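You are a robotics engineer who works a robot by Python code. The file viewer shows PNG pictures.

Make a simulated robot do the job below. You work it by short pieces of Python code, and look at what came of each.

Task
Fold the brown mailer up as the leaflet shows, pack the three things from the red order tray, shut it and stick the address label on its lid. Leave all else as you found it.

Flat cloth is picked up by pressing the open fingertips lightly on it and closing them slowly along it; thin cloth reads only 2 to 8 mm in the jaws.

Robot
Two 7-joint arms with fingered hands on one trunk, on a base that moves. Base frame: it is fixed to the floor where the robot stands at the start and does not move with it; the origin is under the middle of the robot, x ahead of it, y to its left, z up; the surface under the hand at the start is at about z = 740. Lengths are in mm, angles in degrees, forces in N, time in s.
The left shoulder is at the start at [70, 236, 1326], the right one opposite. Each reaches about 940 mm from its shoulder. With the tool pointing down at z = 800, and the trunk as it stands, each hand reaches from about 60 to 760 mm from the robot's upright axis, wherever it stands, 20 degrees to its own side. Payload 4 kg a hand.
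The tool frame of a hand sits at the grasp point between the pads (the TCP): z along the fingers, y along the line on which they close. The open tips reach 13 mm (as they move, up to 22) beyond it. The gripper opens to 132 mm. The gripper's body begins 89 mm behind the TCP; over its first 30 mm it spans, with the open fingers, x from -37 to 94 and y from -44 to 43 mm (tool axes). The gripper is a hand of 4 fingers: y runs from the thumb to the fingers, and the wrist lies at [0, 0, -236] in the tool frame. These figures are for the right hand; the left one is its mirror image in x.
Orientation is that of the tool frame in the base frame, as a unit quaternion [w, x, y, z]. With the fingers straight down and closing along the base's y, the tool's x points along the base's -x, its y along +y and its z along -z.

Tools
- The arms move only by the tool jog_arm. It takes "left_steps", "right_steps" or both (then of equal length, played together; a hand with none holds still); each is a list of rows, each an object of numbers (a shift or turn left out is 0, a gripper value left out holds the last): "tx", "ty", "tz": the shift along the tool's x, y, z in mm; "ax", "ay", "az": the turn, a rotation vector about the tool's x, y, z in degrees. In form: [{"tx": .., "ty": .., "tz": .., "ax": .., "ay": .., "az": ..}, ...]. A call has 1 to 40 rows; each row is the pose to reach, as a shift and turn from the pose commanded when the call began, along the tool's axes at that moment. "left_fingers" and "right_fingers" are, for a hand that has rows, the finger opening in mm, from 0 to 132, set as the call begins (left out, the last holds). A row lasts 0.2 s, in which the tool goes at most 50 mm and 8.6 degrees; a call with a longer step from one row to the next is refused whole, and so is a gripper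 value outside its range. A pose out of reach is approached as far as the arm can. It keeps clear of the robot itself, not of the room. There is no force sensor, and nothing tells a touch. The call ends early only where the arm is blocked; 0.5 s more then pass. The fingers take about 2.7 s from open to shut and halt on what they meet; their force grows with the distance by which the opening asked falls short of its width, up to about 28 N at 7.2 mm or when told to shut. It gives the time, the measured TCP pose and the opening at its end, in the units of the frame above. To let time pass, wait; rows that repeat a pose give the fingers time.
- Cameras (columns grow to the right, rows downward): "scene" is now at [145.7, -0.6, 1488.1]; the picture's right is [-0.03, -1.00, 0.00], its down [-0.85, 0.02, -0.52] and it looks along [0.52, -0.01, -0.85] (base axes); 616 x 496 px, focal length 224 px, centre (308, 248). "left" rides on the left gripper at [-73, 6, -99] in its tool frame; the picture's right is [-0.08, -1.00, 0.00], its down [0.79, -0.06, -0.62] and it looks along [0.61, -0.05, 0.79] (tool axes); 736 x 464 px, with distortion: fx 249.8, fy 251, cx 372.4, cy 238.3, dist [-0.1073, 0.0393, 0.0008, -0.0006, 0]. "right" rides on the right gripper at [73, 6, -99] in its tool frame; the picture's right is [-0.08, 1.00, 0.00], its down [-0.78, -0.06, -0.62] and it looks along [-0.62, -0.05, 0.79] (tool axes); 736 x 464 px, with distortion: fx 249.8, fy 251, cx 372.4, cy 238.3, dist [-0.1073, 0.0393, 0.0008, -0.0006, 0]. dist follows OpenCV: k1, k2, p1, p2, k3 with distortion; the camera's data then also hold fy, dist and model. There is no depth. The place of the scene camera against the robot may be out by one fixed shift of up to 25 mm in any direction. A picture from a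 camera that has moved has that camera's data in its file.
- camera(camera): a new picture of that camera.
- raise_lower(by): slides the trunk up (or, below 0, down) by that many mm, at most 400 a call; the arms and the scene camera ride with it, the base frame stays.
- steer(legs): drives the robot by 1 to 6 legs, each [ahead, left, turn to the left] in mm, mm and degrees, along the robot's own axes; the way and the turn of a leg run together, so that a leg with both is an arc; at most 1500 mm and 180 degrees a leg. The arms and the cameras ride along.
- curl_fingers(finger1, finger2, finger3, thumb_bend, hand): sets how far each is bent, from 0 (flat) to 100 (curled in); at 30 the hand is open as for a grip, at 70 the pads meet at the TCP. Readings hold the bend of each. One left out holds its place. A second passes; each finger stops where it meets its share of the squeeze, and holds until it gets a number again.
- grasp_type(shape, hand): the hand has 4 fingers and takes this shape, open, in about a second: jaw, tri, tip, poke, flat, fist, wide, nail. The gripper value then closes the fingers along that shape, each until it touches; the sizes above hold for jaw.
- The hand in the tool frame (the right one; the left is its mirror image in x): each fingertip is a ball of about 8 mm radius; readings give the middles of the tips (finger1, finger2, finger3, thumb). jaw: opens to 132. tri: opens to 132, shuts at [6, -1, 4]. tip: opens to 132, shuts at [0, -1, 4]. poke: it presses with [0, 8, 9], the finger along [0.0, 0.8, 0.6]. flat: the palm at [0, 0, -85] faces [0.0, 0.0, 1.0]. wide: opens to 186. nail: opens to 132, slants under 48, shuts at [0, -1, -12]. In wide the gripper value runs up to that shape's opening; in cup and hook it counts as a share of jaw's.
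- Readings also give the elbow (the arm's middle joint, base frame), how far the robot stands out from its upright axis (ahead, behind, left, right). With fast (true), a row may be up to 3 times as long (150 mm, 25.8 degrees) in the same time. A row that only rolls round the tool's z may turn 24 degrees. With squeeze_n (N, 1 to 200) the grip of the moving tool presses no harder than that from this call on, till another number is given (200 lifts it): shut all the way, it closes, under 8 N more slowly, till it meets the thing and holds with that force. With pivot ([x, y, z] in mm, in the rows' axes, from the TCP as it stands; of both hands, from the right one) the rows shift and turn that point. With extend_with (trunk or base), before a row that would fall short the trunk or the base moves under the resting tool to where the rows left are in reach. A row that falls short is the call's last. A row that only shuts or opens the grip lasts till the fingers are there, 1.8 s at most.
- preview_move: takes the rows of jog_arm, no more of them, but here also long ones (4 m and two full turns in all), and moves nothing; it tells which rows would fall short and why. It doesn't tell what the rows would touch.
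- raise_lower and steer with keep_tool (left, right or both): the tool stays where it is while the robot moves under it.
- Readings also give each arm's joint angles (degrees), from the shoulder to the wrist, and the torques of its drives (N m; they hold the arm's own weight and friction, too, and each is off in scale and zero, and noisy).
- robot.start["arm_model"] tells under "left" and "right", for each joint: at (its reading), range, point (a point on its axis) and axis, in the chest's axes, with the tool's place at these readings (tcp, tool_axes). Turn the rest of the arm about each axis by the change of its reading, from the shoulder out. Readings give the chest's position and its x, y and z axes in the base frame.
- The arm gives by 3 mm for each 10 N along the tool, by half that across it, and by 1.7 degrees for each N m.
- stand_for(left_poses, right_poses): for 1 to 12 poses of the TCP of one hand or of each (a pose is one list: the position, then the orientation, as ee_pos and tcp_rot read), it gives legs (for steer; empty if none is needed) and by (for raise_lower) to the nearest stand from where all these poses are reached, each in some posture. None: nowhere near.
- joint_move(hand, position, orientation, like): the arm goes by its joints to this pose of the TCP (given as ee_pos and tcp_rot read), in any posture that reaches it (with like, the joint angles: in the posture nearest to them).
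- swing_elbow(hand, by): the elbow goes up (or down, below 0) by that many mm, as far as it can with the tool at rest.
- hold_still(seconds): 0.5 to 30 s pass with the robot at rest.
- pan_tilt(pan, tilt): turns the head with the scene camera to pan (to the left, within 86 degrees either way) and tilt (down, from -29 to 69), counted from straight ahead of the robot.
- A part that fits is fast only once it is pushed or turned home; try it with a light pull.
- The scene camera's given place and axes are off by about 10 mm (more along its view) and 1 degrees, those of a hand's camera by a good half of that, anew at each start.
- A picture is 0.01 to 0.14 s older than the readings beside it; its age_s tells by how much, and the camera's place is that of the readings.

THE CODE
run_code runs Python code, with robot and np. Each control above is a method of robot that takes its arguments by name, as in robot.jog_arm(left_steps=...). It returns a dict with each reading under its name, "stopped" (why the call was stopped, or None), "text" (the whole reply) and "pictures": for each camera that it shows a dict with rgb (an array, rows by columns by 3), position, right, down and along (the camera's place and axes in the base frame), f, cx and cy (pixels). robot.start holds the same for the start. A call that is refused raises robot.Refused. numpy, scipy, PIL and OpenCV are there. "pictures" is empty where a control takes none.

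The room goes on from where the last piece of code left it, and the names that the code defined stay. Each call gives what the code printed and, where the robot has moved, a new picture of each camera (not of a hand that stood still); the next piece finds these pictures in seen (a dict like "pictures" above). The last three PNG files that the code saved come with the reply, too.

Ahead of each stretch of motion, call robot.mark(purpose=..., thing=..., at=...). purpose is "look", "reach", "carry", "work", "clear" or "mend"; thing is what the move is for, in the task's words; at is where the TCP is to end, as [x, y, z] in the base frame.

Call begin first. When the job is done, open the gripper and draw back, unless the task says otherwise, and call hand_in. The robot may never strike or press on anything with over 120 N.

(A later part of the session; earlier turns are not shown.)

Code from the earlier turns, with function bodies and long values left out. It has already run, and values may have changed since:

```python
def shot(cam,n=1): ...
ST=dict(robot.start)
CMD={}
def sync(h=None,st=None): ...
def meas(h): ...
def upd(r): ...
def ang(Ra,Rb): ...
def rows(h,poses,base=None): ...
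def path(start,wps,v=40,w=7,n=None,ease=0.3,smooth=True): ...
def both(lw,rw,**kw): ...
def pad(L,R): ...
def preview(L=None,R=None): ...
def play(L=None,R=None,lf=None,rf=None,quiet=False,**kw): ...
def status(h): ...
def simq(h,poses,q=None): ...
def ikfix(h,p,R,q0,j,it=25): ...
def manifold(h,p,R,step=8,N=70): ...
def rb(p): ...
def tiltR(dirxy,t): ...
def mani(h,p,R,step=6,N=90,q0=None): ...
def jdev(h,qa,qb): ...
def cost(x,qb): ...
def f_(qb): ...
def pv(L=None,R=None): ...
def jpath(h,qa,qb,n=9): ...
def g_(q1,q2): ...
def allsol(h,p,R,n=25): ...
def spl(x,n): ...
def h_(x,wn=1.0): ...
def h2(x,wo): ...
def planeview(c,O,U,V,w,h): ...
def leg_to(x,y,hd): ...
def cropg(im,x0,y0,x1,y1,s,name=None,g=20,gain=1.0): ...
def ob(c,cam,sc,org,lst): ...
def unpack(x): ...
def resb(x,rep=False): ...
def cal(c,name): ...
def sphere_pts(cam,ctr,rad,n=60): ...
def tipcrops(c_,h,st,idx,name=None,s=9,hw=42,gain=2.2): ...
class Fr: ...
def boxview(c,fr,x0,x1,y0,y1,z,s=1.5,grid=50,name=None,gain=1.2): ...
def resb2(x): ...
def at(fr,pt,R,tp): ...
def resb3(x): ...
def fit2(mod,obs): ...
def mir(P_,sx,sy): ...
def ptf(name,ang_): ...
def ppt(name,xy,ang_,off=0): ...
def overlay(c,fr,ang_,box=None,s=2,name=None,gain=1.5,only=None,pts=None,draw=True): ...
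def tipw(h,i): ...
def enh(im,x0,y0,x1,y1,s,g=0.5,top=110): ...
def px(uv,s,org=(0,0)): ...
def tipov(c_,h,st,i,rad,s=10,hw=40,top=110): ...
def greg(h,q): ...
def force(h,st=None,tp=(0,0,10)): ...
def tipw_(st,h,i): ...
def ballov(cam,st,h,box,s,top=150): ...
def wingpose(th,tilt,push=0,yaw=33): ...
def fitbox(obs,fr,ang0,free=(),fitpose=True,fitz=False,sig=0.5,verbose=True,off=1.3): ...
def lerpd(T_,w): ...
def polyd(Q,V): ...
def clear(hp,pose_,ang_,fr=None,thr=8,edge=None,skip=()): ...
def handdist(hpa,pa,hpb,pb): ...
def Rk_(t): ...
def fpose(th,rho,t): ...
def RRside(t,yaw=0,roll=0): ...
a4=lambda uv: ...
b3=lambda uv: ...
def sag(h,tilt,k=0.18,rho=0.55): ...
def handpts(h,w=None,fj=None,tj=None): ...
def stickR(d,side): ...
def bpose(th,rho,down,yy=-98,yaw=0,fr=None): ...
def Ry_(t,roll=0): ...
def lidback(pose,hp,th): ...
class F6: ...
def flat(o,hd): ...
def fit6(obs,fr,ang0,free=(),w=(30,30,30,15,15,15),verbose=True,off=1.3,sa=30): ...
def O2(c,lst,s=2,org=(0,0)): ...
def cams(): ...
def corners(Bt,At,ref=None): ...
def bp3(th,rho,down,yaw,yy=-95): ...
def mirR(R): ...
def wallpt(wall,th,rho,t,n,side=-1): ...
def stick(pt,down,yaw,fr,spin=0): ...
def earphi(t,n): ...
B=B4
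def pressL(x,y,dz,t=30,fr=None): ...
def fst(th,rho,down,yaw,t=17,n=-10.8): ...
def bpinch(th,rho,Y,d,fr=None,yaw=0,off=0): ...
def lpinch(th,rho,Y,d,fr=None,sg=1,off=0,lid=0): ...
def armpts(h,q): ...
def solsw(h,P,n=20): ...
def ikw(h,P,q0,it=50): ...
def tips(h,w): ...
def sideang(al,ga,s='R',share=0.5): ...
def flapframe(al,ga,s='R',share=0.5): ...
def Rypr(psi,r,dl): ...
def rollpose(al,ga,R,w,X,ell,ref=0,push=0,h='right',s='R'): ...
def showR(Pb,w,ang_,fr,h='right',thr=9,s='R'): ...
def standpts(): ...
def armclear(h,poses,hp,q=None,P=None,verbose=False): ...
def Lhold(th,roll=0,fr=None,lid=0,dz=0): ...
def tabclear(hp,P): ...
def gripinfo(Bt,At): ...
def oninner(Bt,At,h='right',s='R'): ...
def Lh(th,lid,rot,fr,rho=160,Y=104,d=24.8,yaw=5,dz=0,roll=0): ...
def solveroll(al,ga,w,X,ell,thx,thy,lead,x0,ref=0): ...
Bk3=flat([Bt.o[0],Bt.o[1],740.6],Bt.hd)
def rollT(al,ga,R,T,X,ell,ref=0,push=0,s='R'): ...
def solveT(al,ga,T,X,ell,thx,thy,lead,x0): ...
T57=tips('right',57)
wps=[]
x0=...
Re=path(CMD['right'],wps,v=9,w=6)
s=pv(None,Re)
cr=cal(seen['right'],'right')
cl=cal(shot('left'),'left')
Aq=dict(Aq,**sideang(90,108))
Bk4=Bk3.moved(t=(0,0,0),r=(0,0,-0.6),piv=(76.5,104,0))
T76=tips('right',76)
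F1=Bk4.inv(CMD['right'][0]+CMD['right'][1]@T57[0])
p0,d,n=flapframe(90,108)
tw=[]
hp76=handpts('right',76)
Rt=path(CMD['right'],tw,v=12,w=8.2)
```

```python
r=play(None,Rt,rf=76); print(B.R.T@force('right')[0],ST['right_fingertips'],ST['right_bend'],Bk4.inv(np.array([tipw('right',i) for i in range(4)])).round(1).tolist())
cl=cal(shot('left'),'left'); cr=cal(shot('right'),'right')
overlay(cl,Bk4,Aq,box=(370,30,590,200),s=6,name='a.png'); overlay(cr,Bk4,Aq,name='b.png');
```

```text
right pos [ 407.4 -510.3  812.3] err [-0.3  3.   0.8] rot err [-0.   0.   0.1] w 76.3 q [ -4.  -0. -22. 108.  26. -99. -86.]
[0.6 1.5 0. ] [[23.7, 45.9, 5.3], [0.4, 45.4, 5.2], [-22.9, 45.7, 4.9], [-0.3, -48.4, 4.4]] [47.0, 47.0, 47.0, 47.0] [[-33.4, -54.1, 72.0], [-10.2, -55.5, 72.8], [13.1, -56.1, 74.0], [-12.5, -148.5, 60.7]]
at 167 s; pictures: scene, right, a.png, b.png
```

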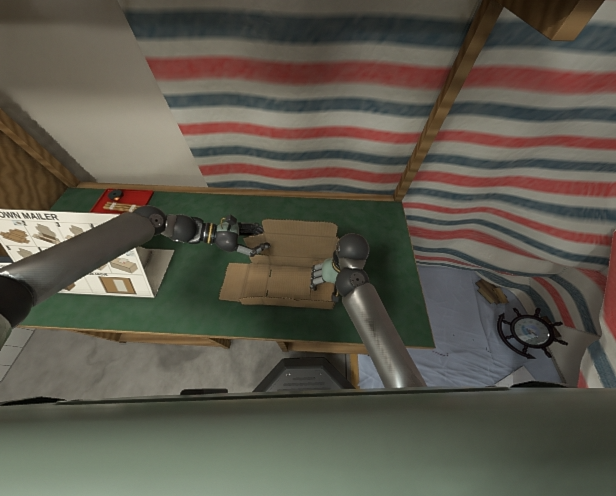

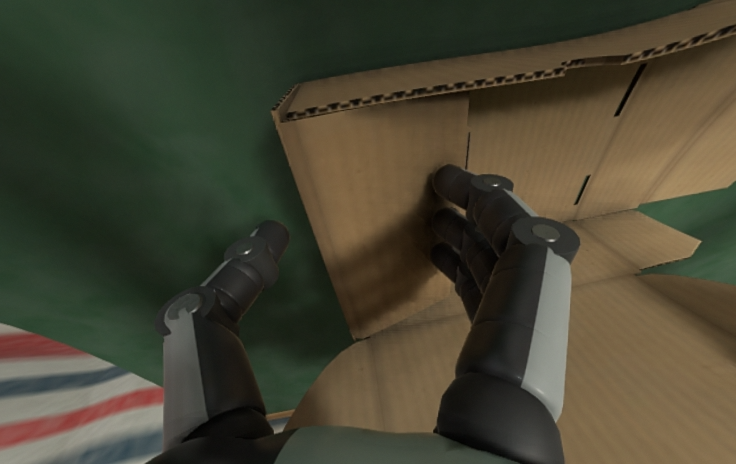

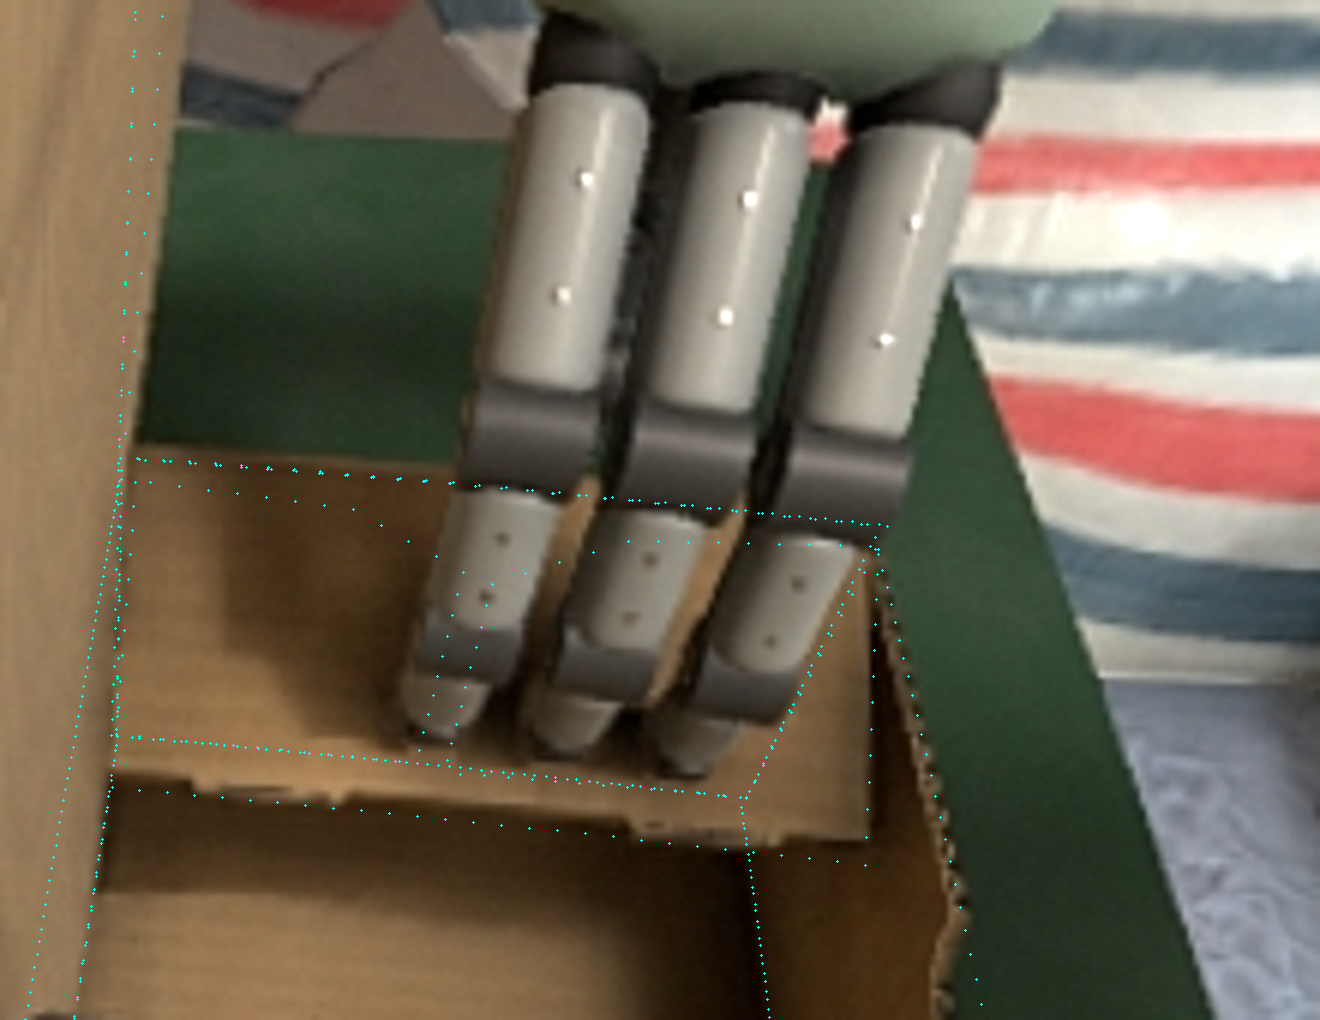

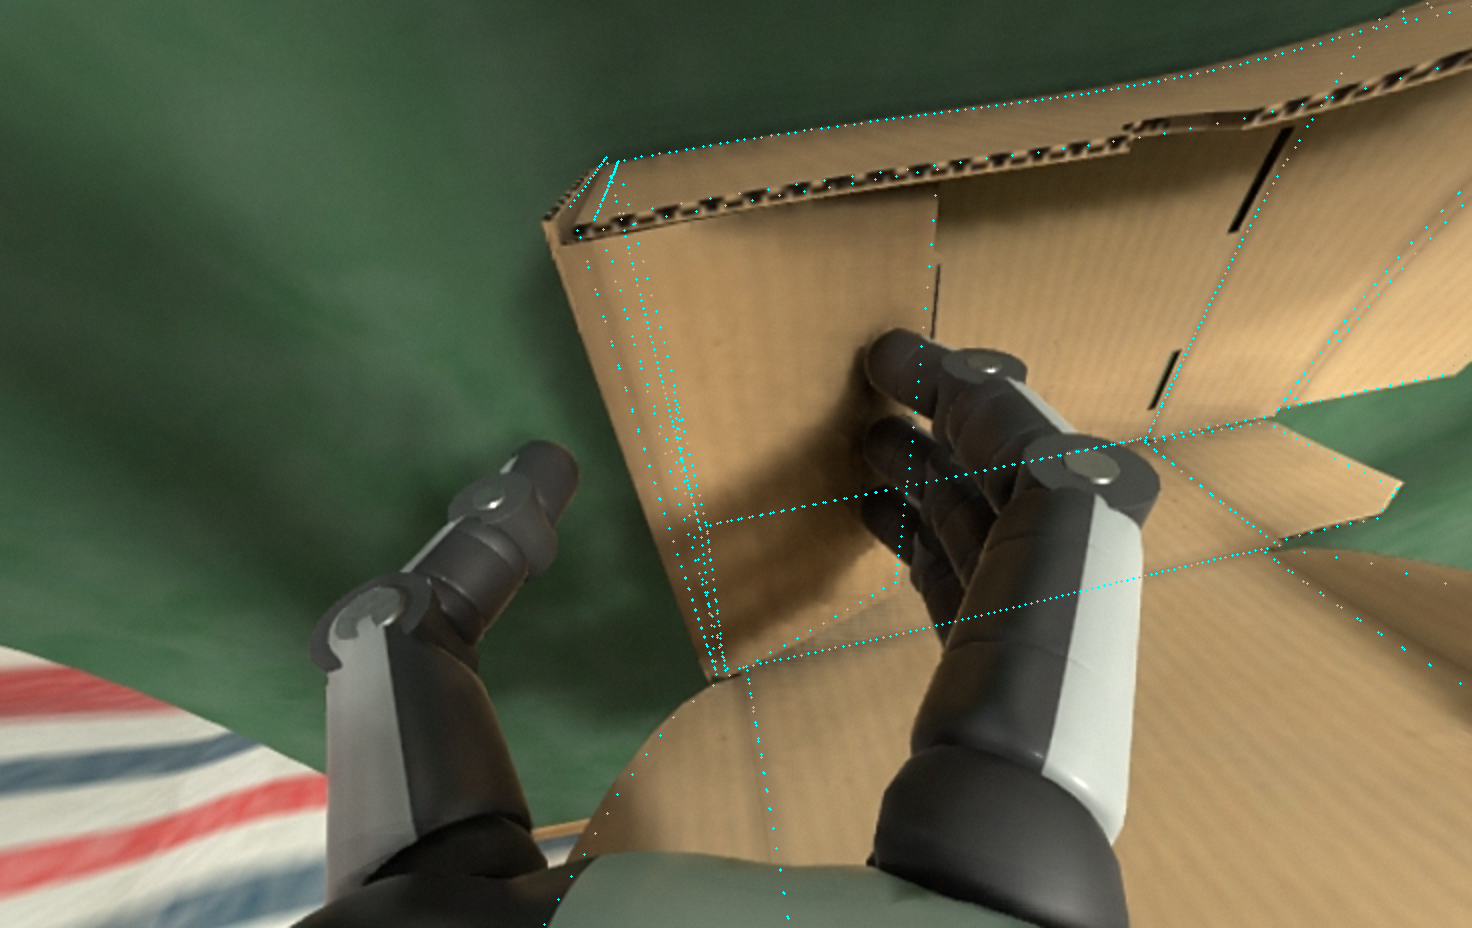

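```python
Tc=np.array([[23,31,5],[0,31,5],[-23,31,5],[0,-28.4,3]])
Pc=Bk4.ipose(CMD['right']); print((Pc[0]+Tc@Pc[1].T).round(1))
R2=Rypr(89,-12,91); th0=Pc[0]+Pc[1]@Tc[3]; P2=(np.array([th0[0],th0[1],49])-R2@Tc[3],R2); print((P2[0]+Tc@R2.T).round(1))
Rf=path(CMD['right'],[Bk4.pose(*P2)],n=6); print(pv(None,Rf),clear(handpts('right',42),Rf[-1],dict(Aq,**sideang(90,142)),Bk4,thr=14))
r=upd(robot.curl_fingers(hand='right',finger1=56,finger2=56,finger3=56,thumb_bend=58)); print(ST['right_bend'],ST['right_fingertips'],Bk4.inv(np.array([tipw('right',i) for i in range(4)])).round(1).tolist(),B.R.T@force('right')[0])
```

```text
[[ -31.8  -71.6   69.5]
 [  -8.9  -72.5   70.3]
 [  14.1  -73.4   71.1]
 [ -11.  -131.6   64. ]]
[[ -33.   -73.6   34.3]
 [ -10.   -73.9   34.7]
 [  13.   -74.2   35.1]
 [ -11.  -131.6   49. ]]
every row is in reach earFR:th.0tip 8-, earBR:th.0tip 14-, sideR:th.0tip 4-, spineR:th.1 10-, innerR:f3.0tip -7-
[57.0, 57.0, 56.0, 57.0] [[23.1, 29.1, 4.6], [0.2, 30.0, 5.1], [-22.9, 31.0, 5.9], [0.3, -31.2, 2.5]] [[-33.5, -71.5, 70.2], [-10.6, -71.5, 70.7], [12.6, -71.3, 71.0], [-12.9, -132.4, 64.8]] [-0.2  1.9  0.4]
at 168 s; pictures: scene, right
```

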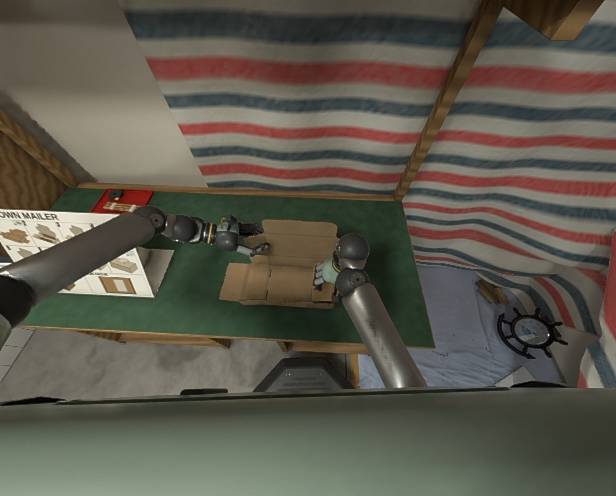

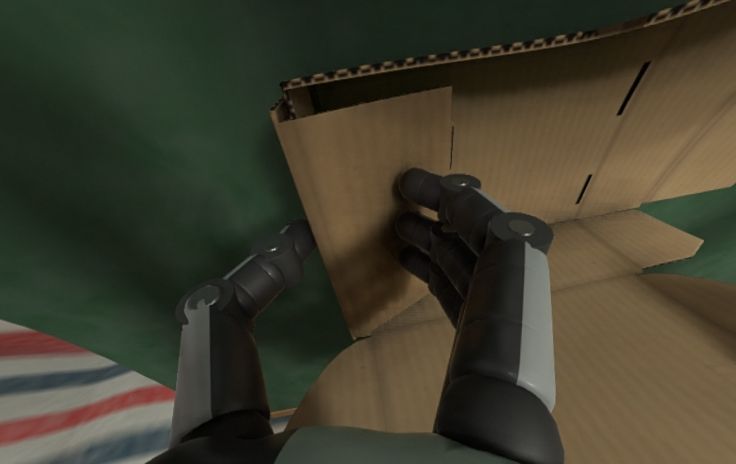

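```python
Tc=np.array(ST['right_fingertips']); P2=(np.array([-11.5,-130.5,50])-R2@Tc[3],R2); print((P2[0]+Tc@R2.T).round(1))
Rf=path(CMD['right'],[Bk4.pose(*P2)],n=7)
robot.mark(purpose='work',thing='brown mailer: press the right inner flap home',at=[float(x) for x in Rf[-1][0]])
r=play(None,Rf); print(B.R.T@force('right')[0],B.R.T@force('left')[0],ST['right_fingertips'],ST['right_bend'],Bk4.inv(np.array([tipw('right',i) for i in range(4)])).round(1).tolist())
cl=cal(shot('left'),'left'); cr=cal(shot('right'),'right'); Aq=dict(Aq,front=82,**sideang(90,148))
overlay(cl,Bk4,Aq,box=(370,30,590,200),s=6,name='a.png'); overlay(cr,Bk4,Aq,name='b.png');
```

```text
[[ -33.2  -71.6   35. ]
 [ -10.3  -71.2   34.7]
 [  12.8  -70.7   34.1]
 [ -11.5 -130.5   50. ]]
right pos [ 408.7 -506.9  788.5] err [0.  2.  1.9] rot err [-0.3  0.1  0.1] w 49.7 q [  12.   10.  -47.   96.   24. -107.  -62.]
[-1.2  0.9  2.4] [0.7 0.3 2.5] [[23.1, 29.1, 4.6], [-0.3, 30.4, 5.1], [-22.9, 31.0, 5.9], [-0.6, -31.3, 3.5]] [57.0, 56.0, 56.0, 57.0] [[-33.9, -69.8, 36.8], [-10.5, -68.9, 36.5], [12.1, -68.8, 35.9], [-11.2, -128.9, 51.2]]
at 170 s; pictures: scene, right, a.png, b.png
```

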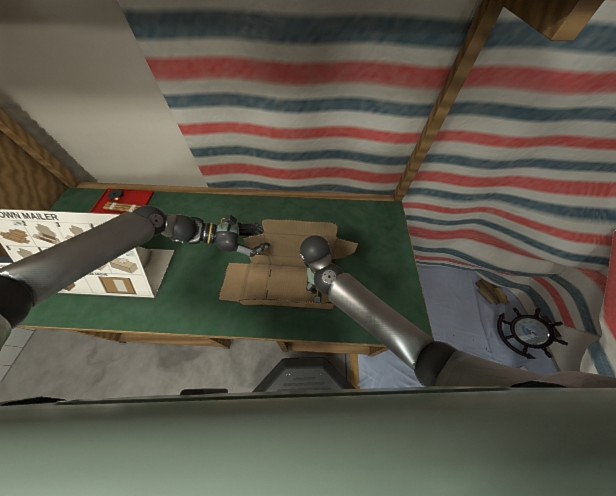

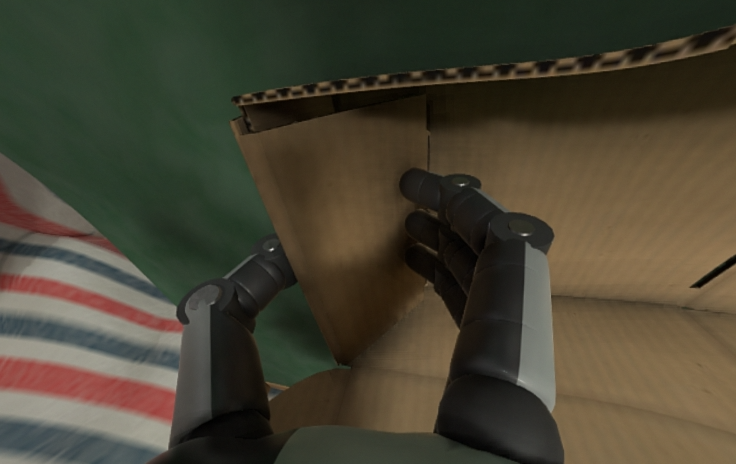

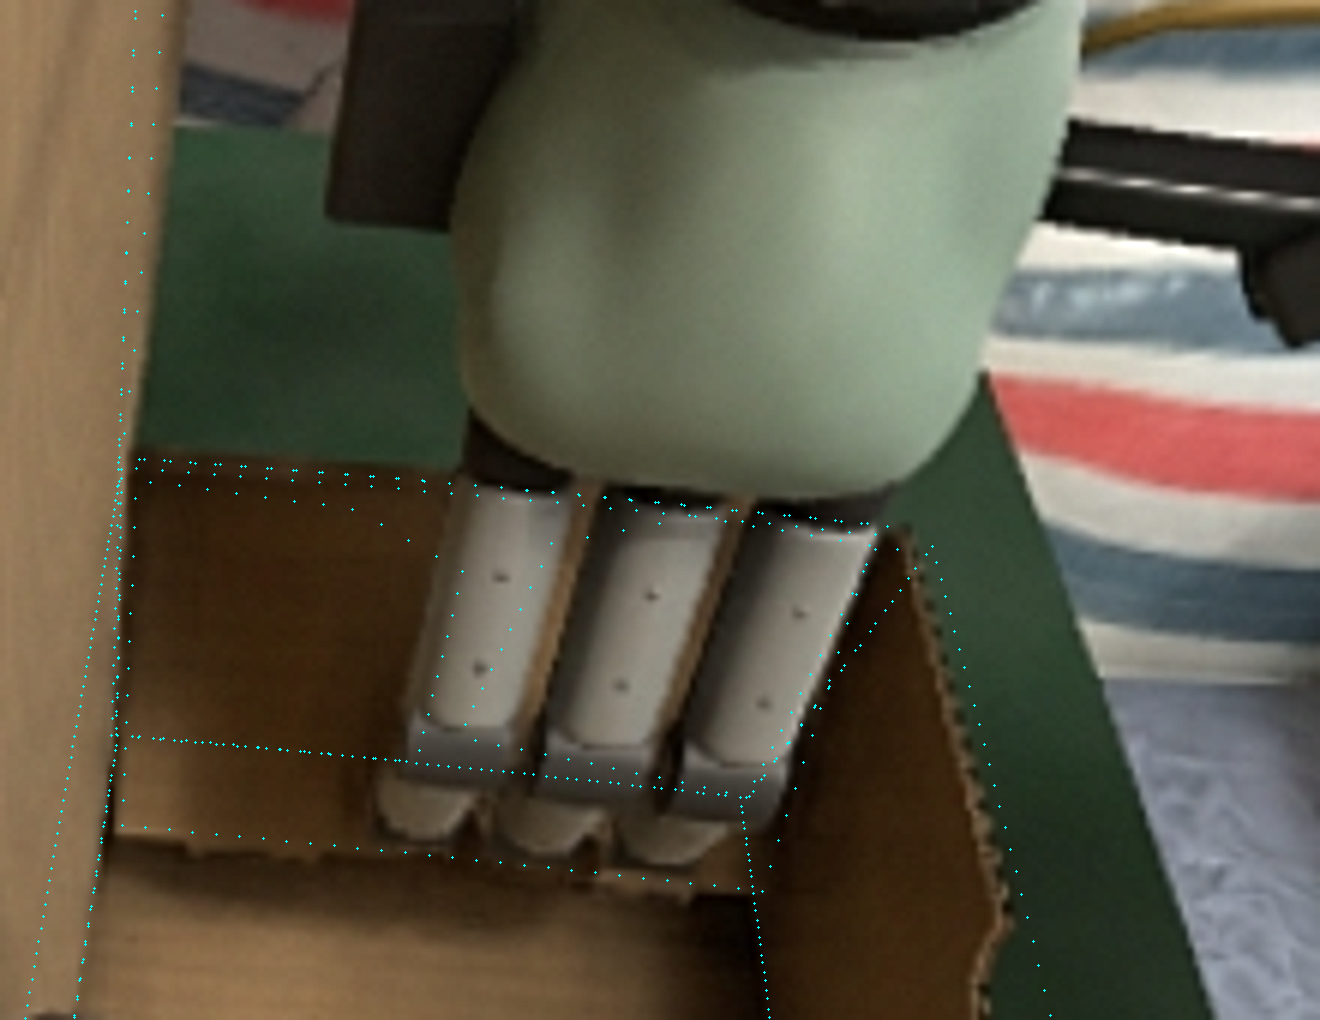

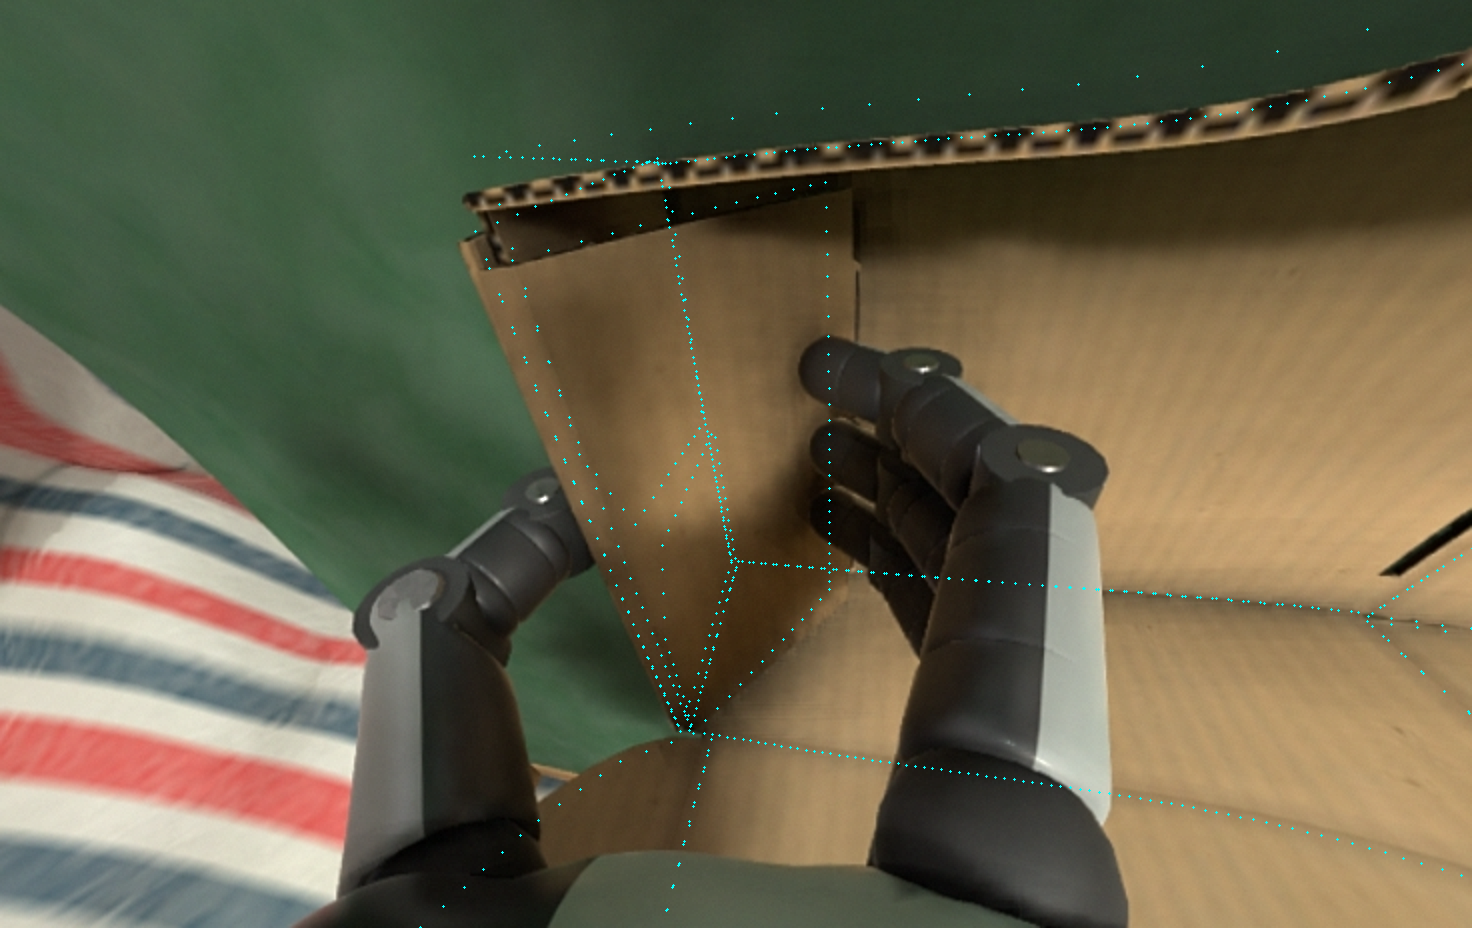

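```python
r=upd(robot.curl_fingers(hand='right',finger1=82,finger2=82,finger3=82)); print(ST['right_bend'],ST['right_fingertips'],Bk4.inv(np.array([tipw('right',i) for i in range(4)])).round(1).tolist(),B.R.T@force('right')[0],B.R.T@force('left')[0])
cl=cal(shot('left'),'left'); cr=cal(shot('right'),'right'); Aq=dict(Aq,front=87,**sideang(90,180))
overlay(cl,Bk4,Aq,box=(370,60,560,200),s=7,name='a.png',draw=False,gain=2.2); overlay(cr,Bk4,Aq,name='b.png',gain=2);
```

```text
[61.0, 76.0, 76.0, 57.0] [[23.0, 21.6, 6.8], [0.1, 0.1, -4.5], [-22.8, 0.3, -5.5], [-0.6, -31.3, 3.5]] [[-34.0, -77.9, 35.9], [-11.5, -96.7, 51.9], [11.3, -96.5, 53.2], [-11.1, -129.1, 50.7]] [ 0.5 -0.9 -1.1] [0.2 0.9 3. ]
at 171 s; pictures: scene, right, a.png, b.png
```

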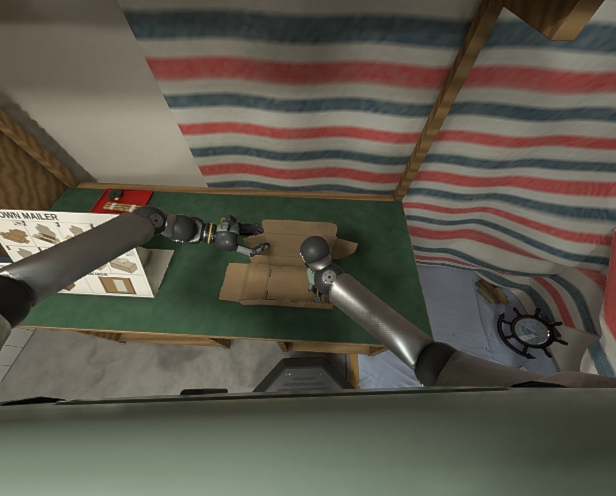

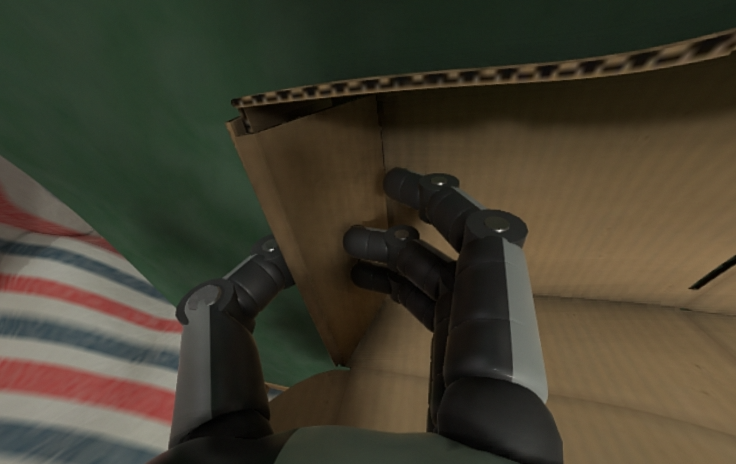

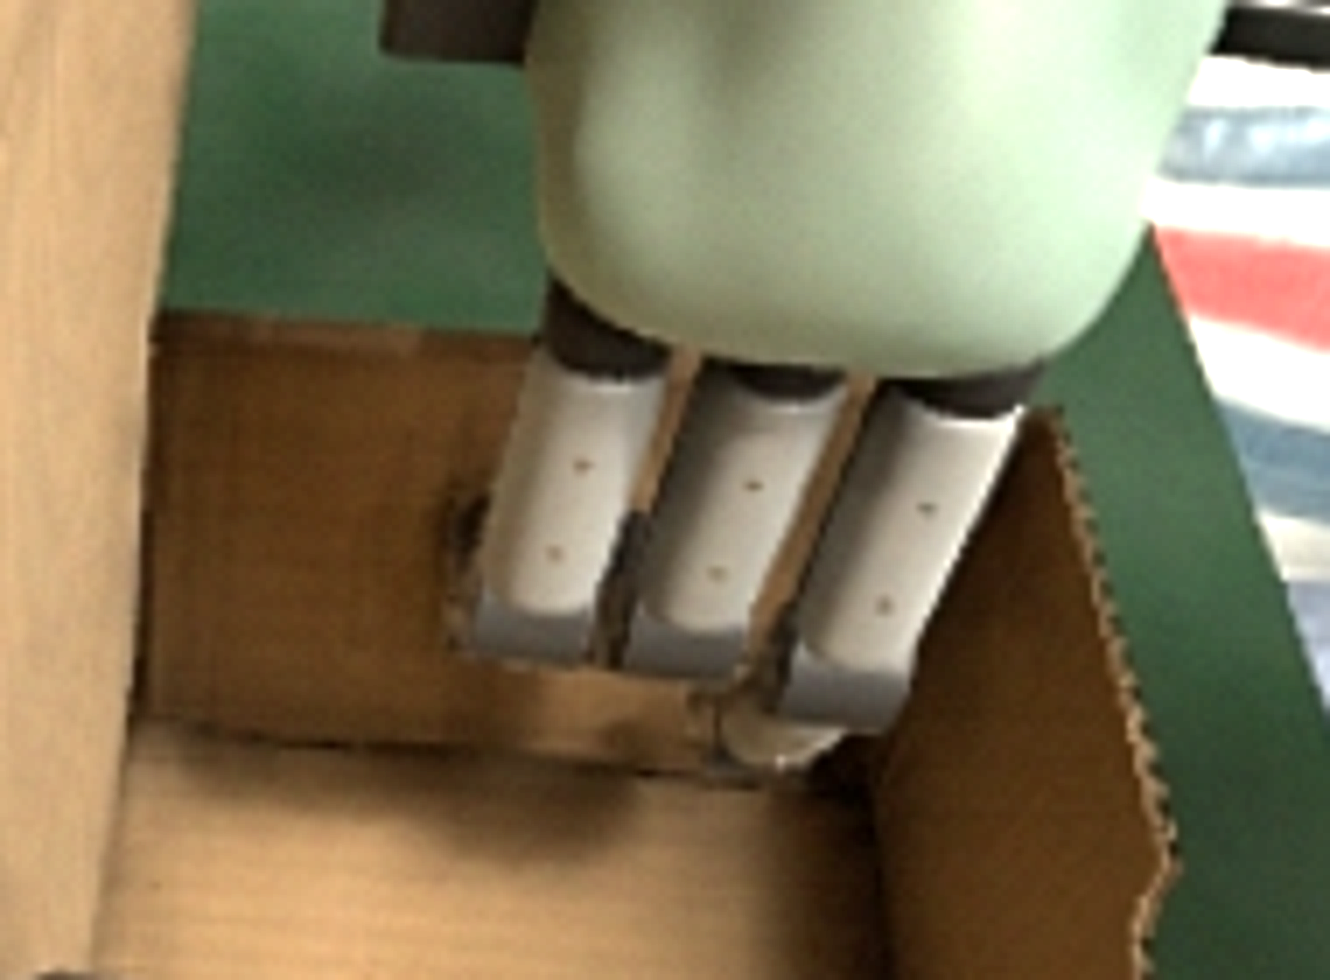

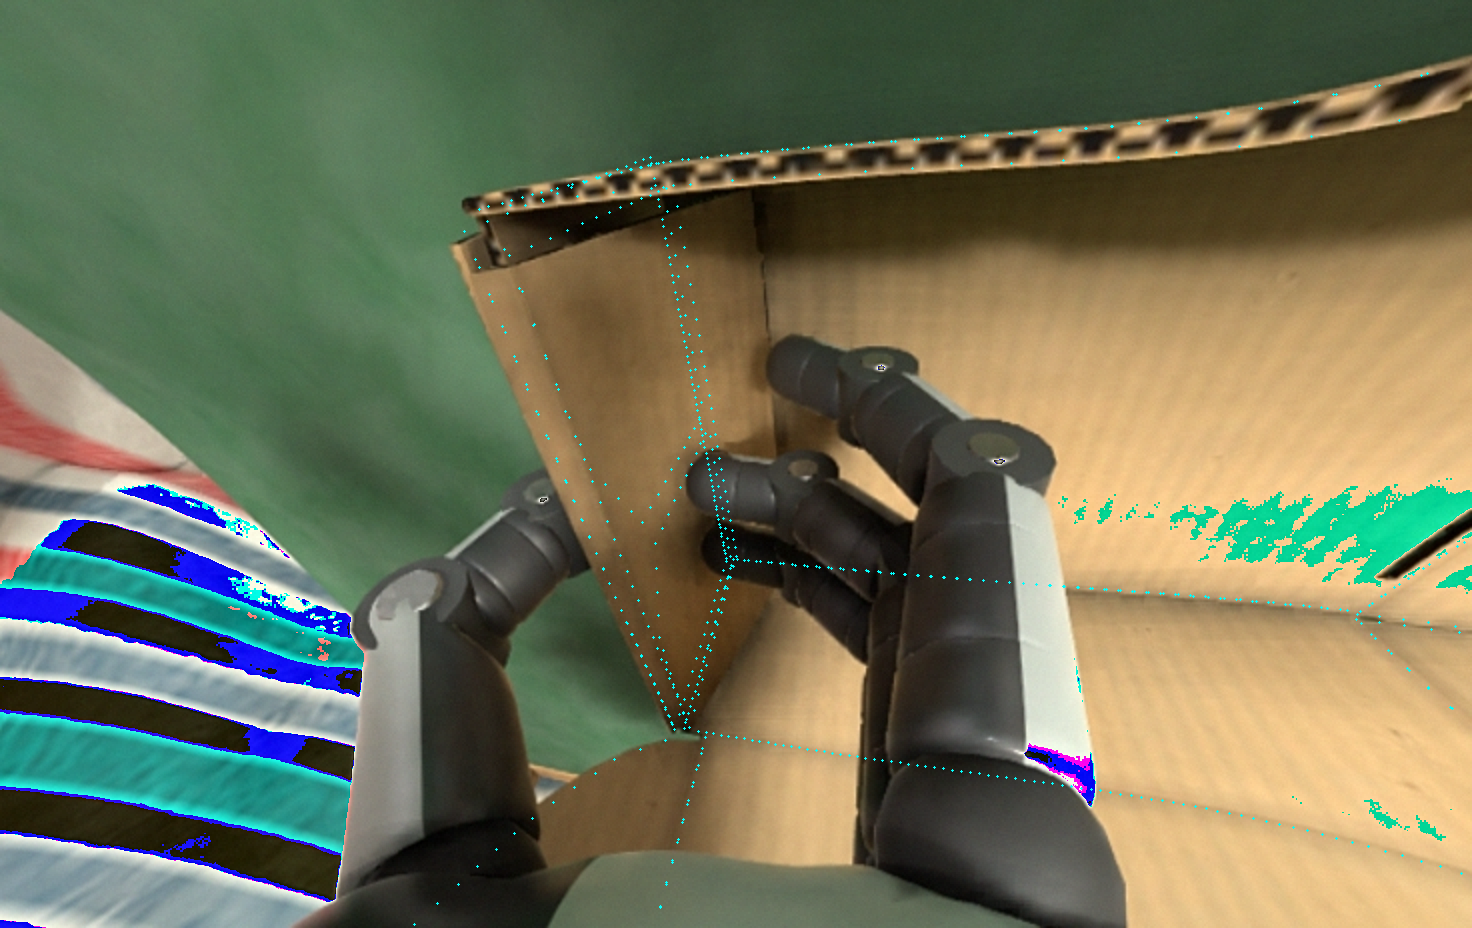

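```python
r=upd(robot.hold_still(seconds=1.0)); print(ST['right_bend'],ST['right_fingertips'],Bk4.inv(np.array([tipw('right',i) for i in range(4)])).round(1).tolist(),B.R.T@force('right')[0],B.R.T@force('left')[0])
cl=cal(shot('left',2),'left'); cr=cal(shot('right',2),'right'); Aq=dict(Aq,front=87,**sideang(90,163))
overlay(cl,Bk4,Aq,box=(380,90,530,190),s=9,name='a.png',gain=2.2); overlay(cr,Bk4,Aq,box=(200,60,480,390),s=4,name='b.png',gain=1.9);
```

```text
[61.0, 76.0, 76.0, 57.0] [[23.0, 21.6, 6.8], [-0.6, -0.3, -6.2], [-22.8, 0.3, -5.5], [-0.6, -31.3, 3.5]] [[-34.0, -77.7, 36.0], [-10.8, -96.5, 53.7], [11.4, -96.3, 53.3], [-11.0, -128.9, 50.8]] [-0.1  0.1 -0.4] [0.4 0.7 2.8]
at 172 s; pictures: scene, a.png, b.png
```

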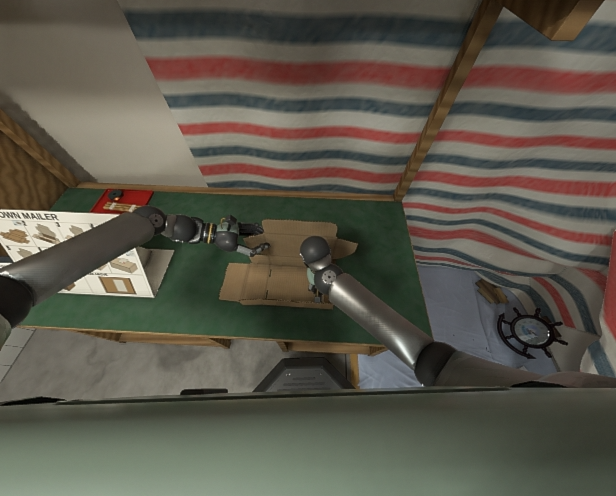

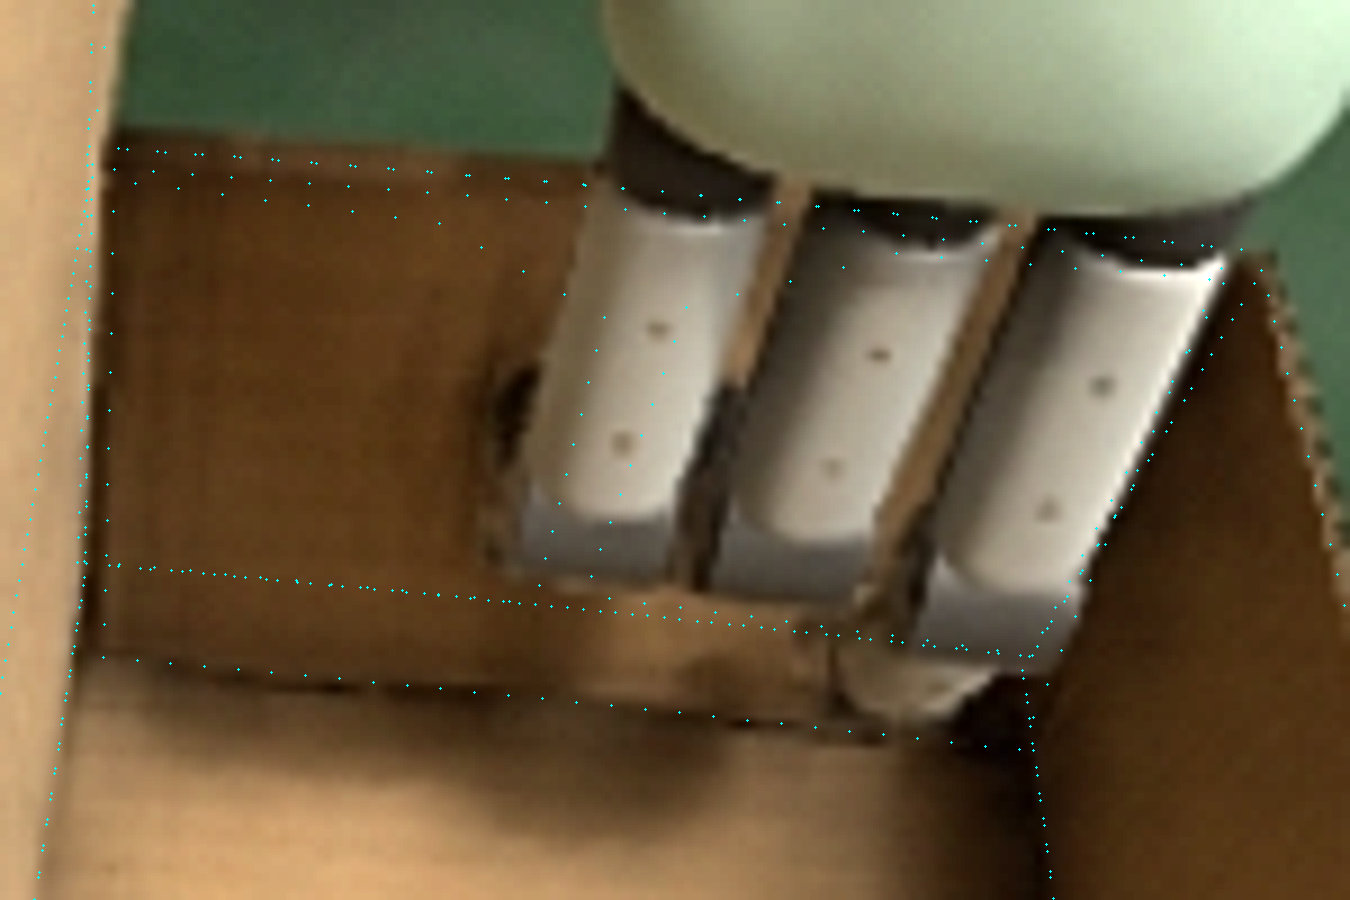

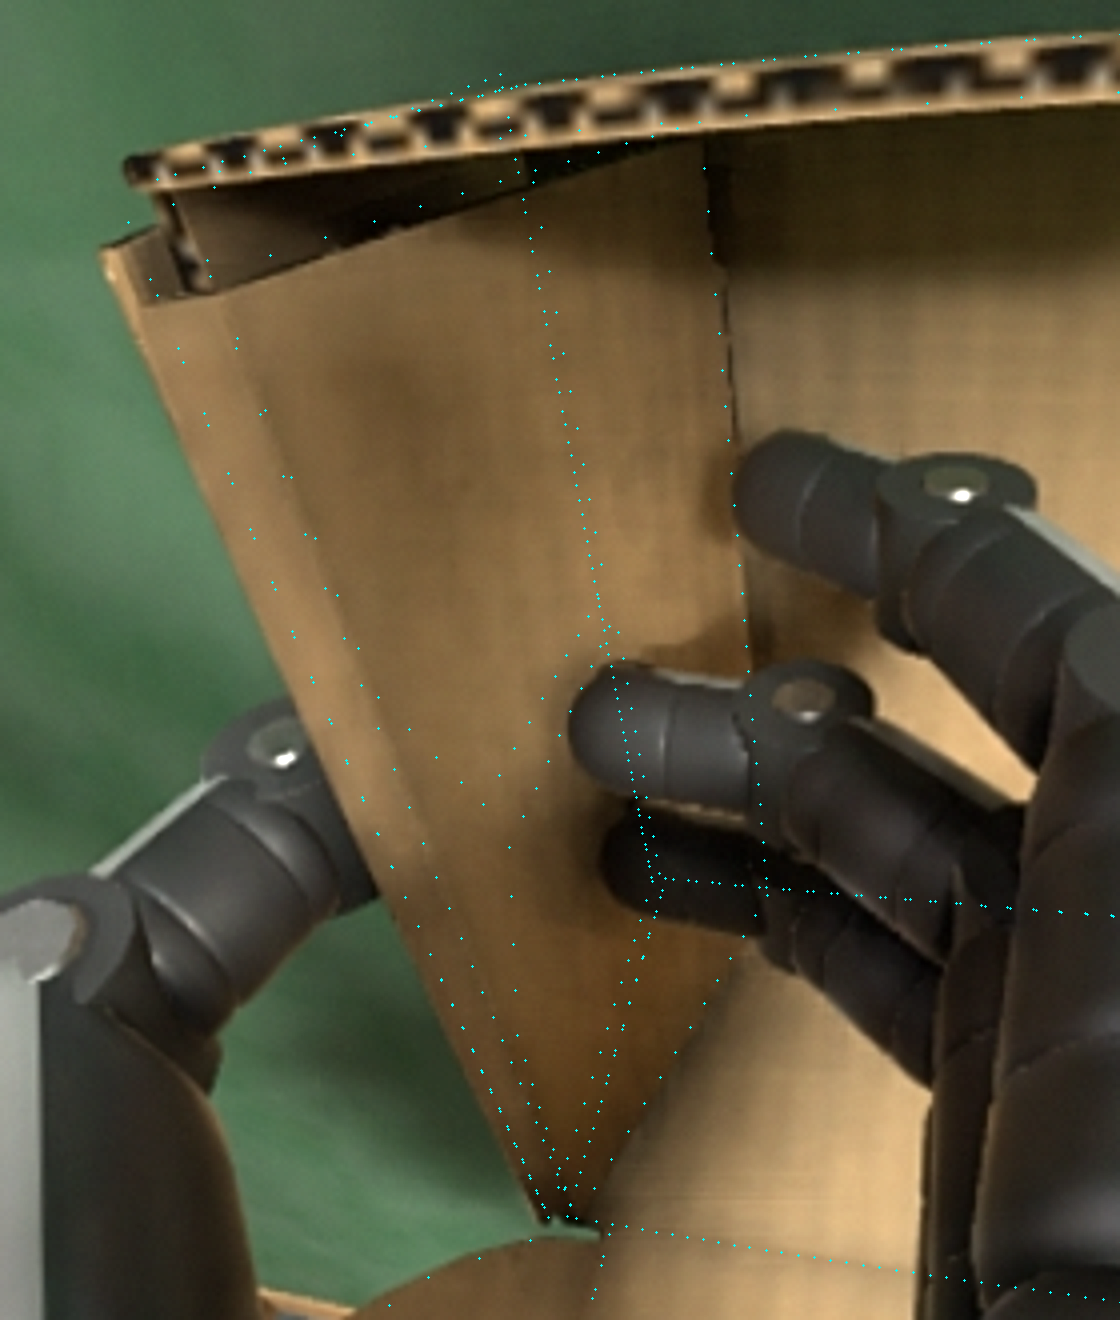

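```python
Tc=np.array(ST['right_fingertips']); R3=Rypr(89,-16,91); P3=(np.array([-11.5,-130.8,38])-R3@Tc[3],R3); print((P3[0]+Tc@R3.T).round(1))
Rf=path(CMD['right'],[Bk4.pose(*P3)],n=4); print(pv(None,Rf))
r=play(None,Rf,squeeze_n=200); print(ST['right_bend'],Bk4.inv(np.array([tipw('right',i) for i in range(4)])).round(1).tolist(),B.R.T@force('right')[0],B.R.T@force('left')[0])
r=upd(robot.curl_fingers(hand='right',finger1=84,finger2=84,finger3=84)); print(ST['right_bend'],ST['right_fingertips'],Bk4.inv(np.array([tipw('right',i) for i in range(4)])).round(1).tolist(),B.R.T@force('right')[0],B.R.T@force('left')[0])
cl=cal(shot('left',2),'left'); cr=cal(shot('right',2),'right'); Aq=dict(Aq,front=87,**sideang(90,180))
overlay(cl,Bk4,Aq,box=(380,90,530,190),s=9,name='a.png',gain=2.2); overlay(cr,Bk4,Aq,box=(200,60,480,390),s=4,name='b.png',gain=1.9);
```

```text
[[ -34.2  -80.6   19.9]
 [ -11.1  -98.3   38.8]
 [  11.1  -98.2   38.3]
 [ -11.5 -130.8   38. ]]
every row is in reach
right pos [ 410.5 -503.9  781. ] err [2.8 5.  7.7] rot err [ 0.  -0.3  0.5] w 47.6 q [  14.   10.  -51.   92.   24. -107.  -59.]
[61.0, 79.0, 79.0, 54.0] [[-33.3, -75.1, 27.5], [-11.1, -95.8, 50.2], [11.7, -96.4, 51.2], [-11.0, -129.3, 46.3]] [ 0.3  2.2 15. ] [ 0.7 -0.6  2.7]
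[82.0, 84.0, 83.0, 56.0] [[23.2, -12.3, -12.0], [-0.2, -11.9, -15.0], [-22.8, -11.4, -13.7], [-0.1, -34.3, 3.9]] [[-36.7, -103.9, 50.2], [-13.4, -102.8, 53.4], [9.3, -102.8, 52.4], [-13.4, -129.6, 41.4]] [-0.4  4.4 -2.7] [ 0.  -0.8  3.6]
at 175 s; pictures: scene, right, a.png, b.png
```

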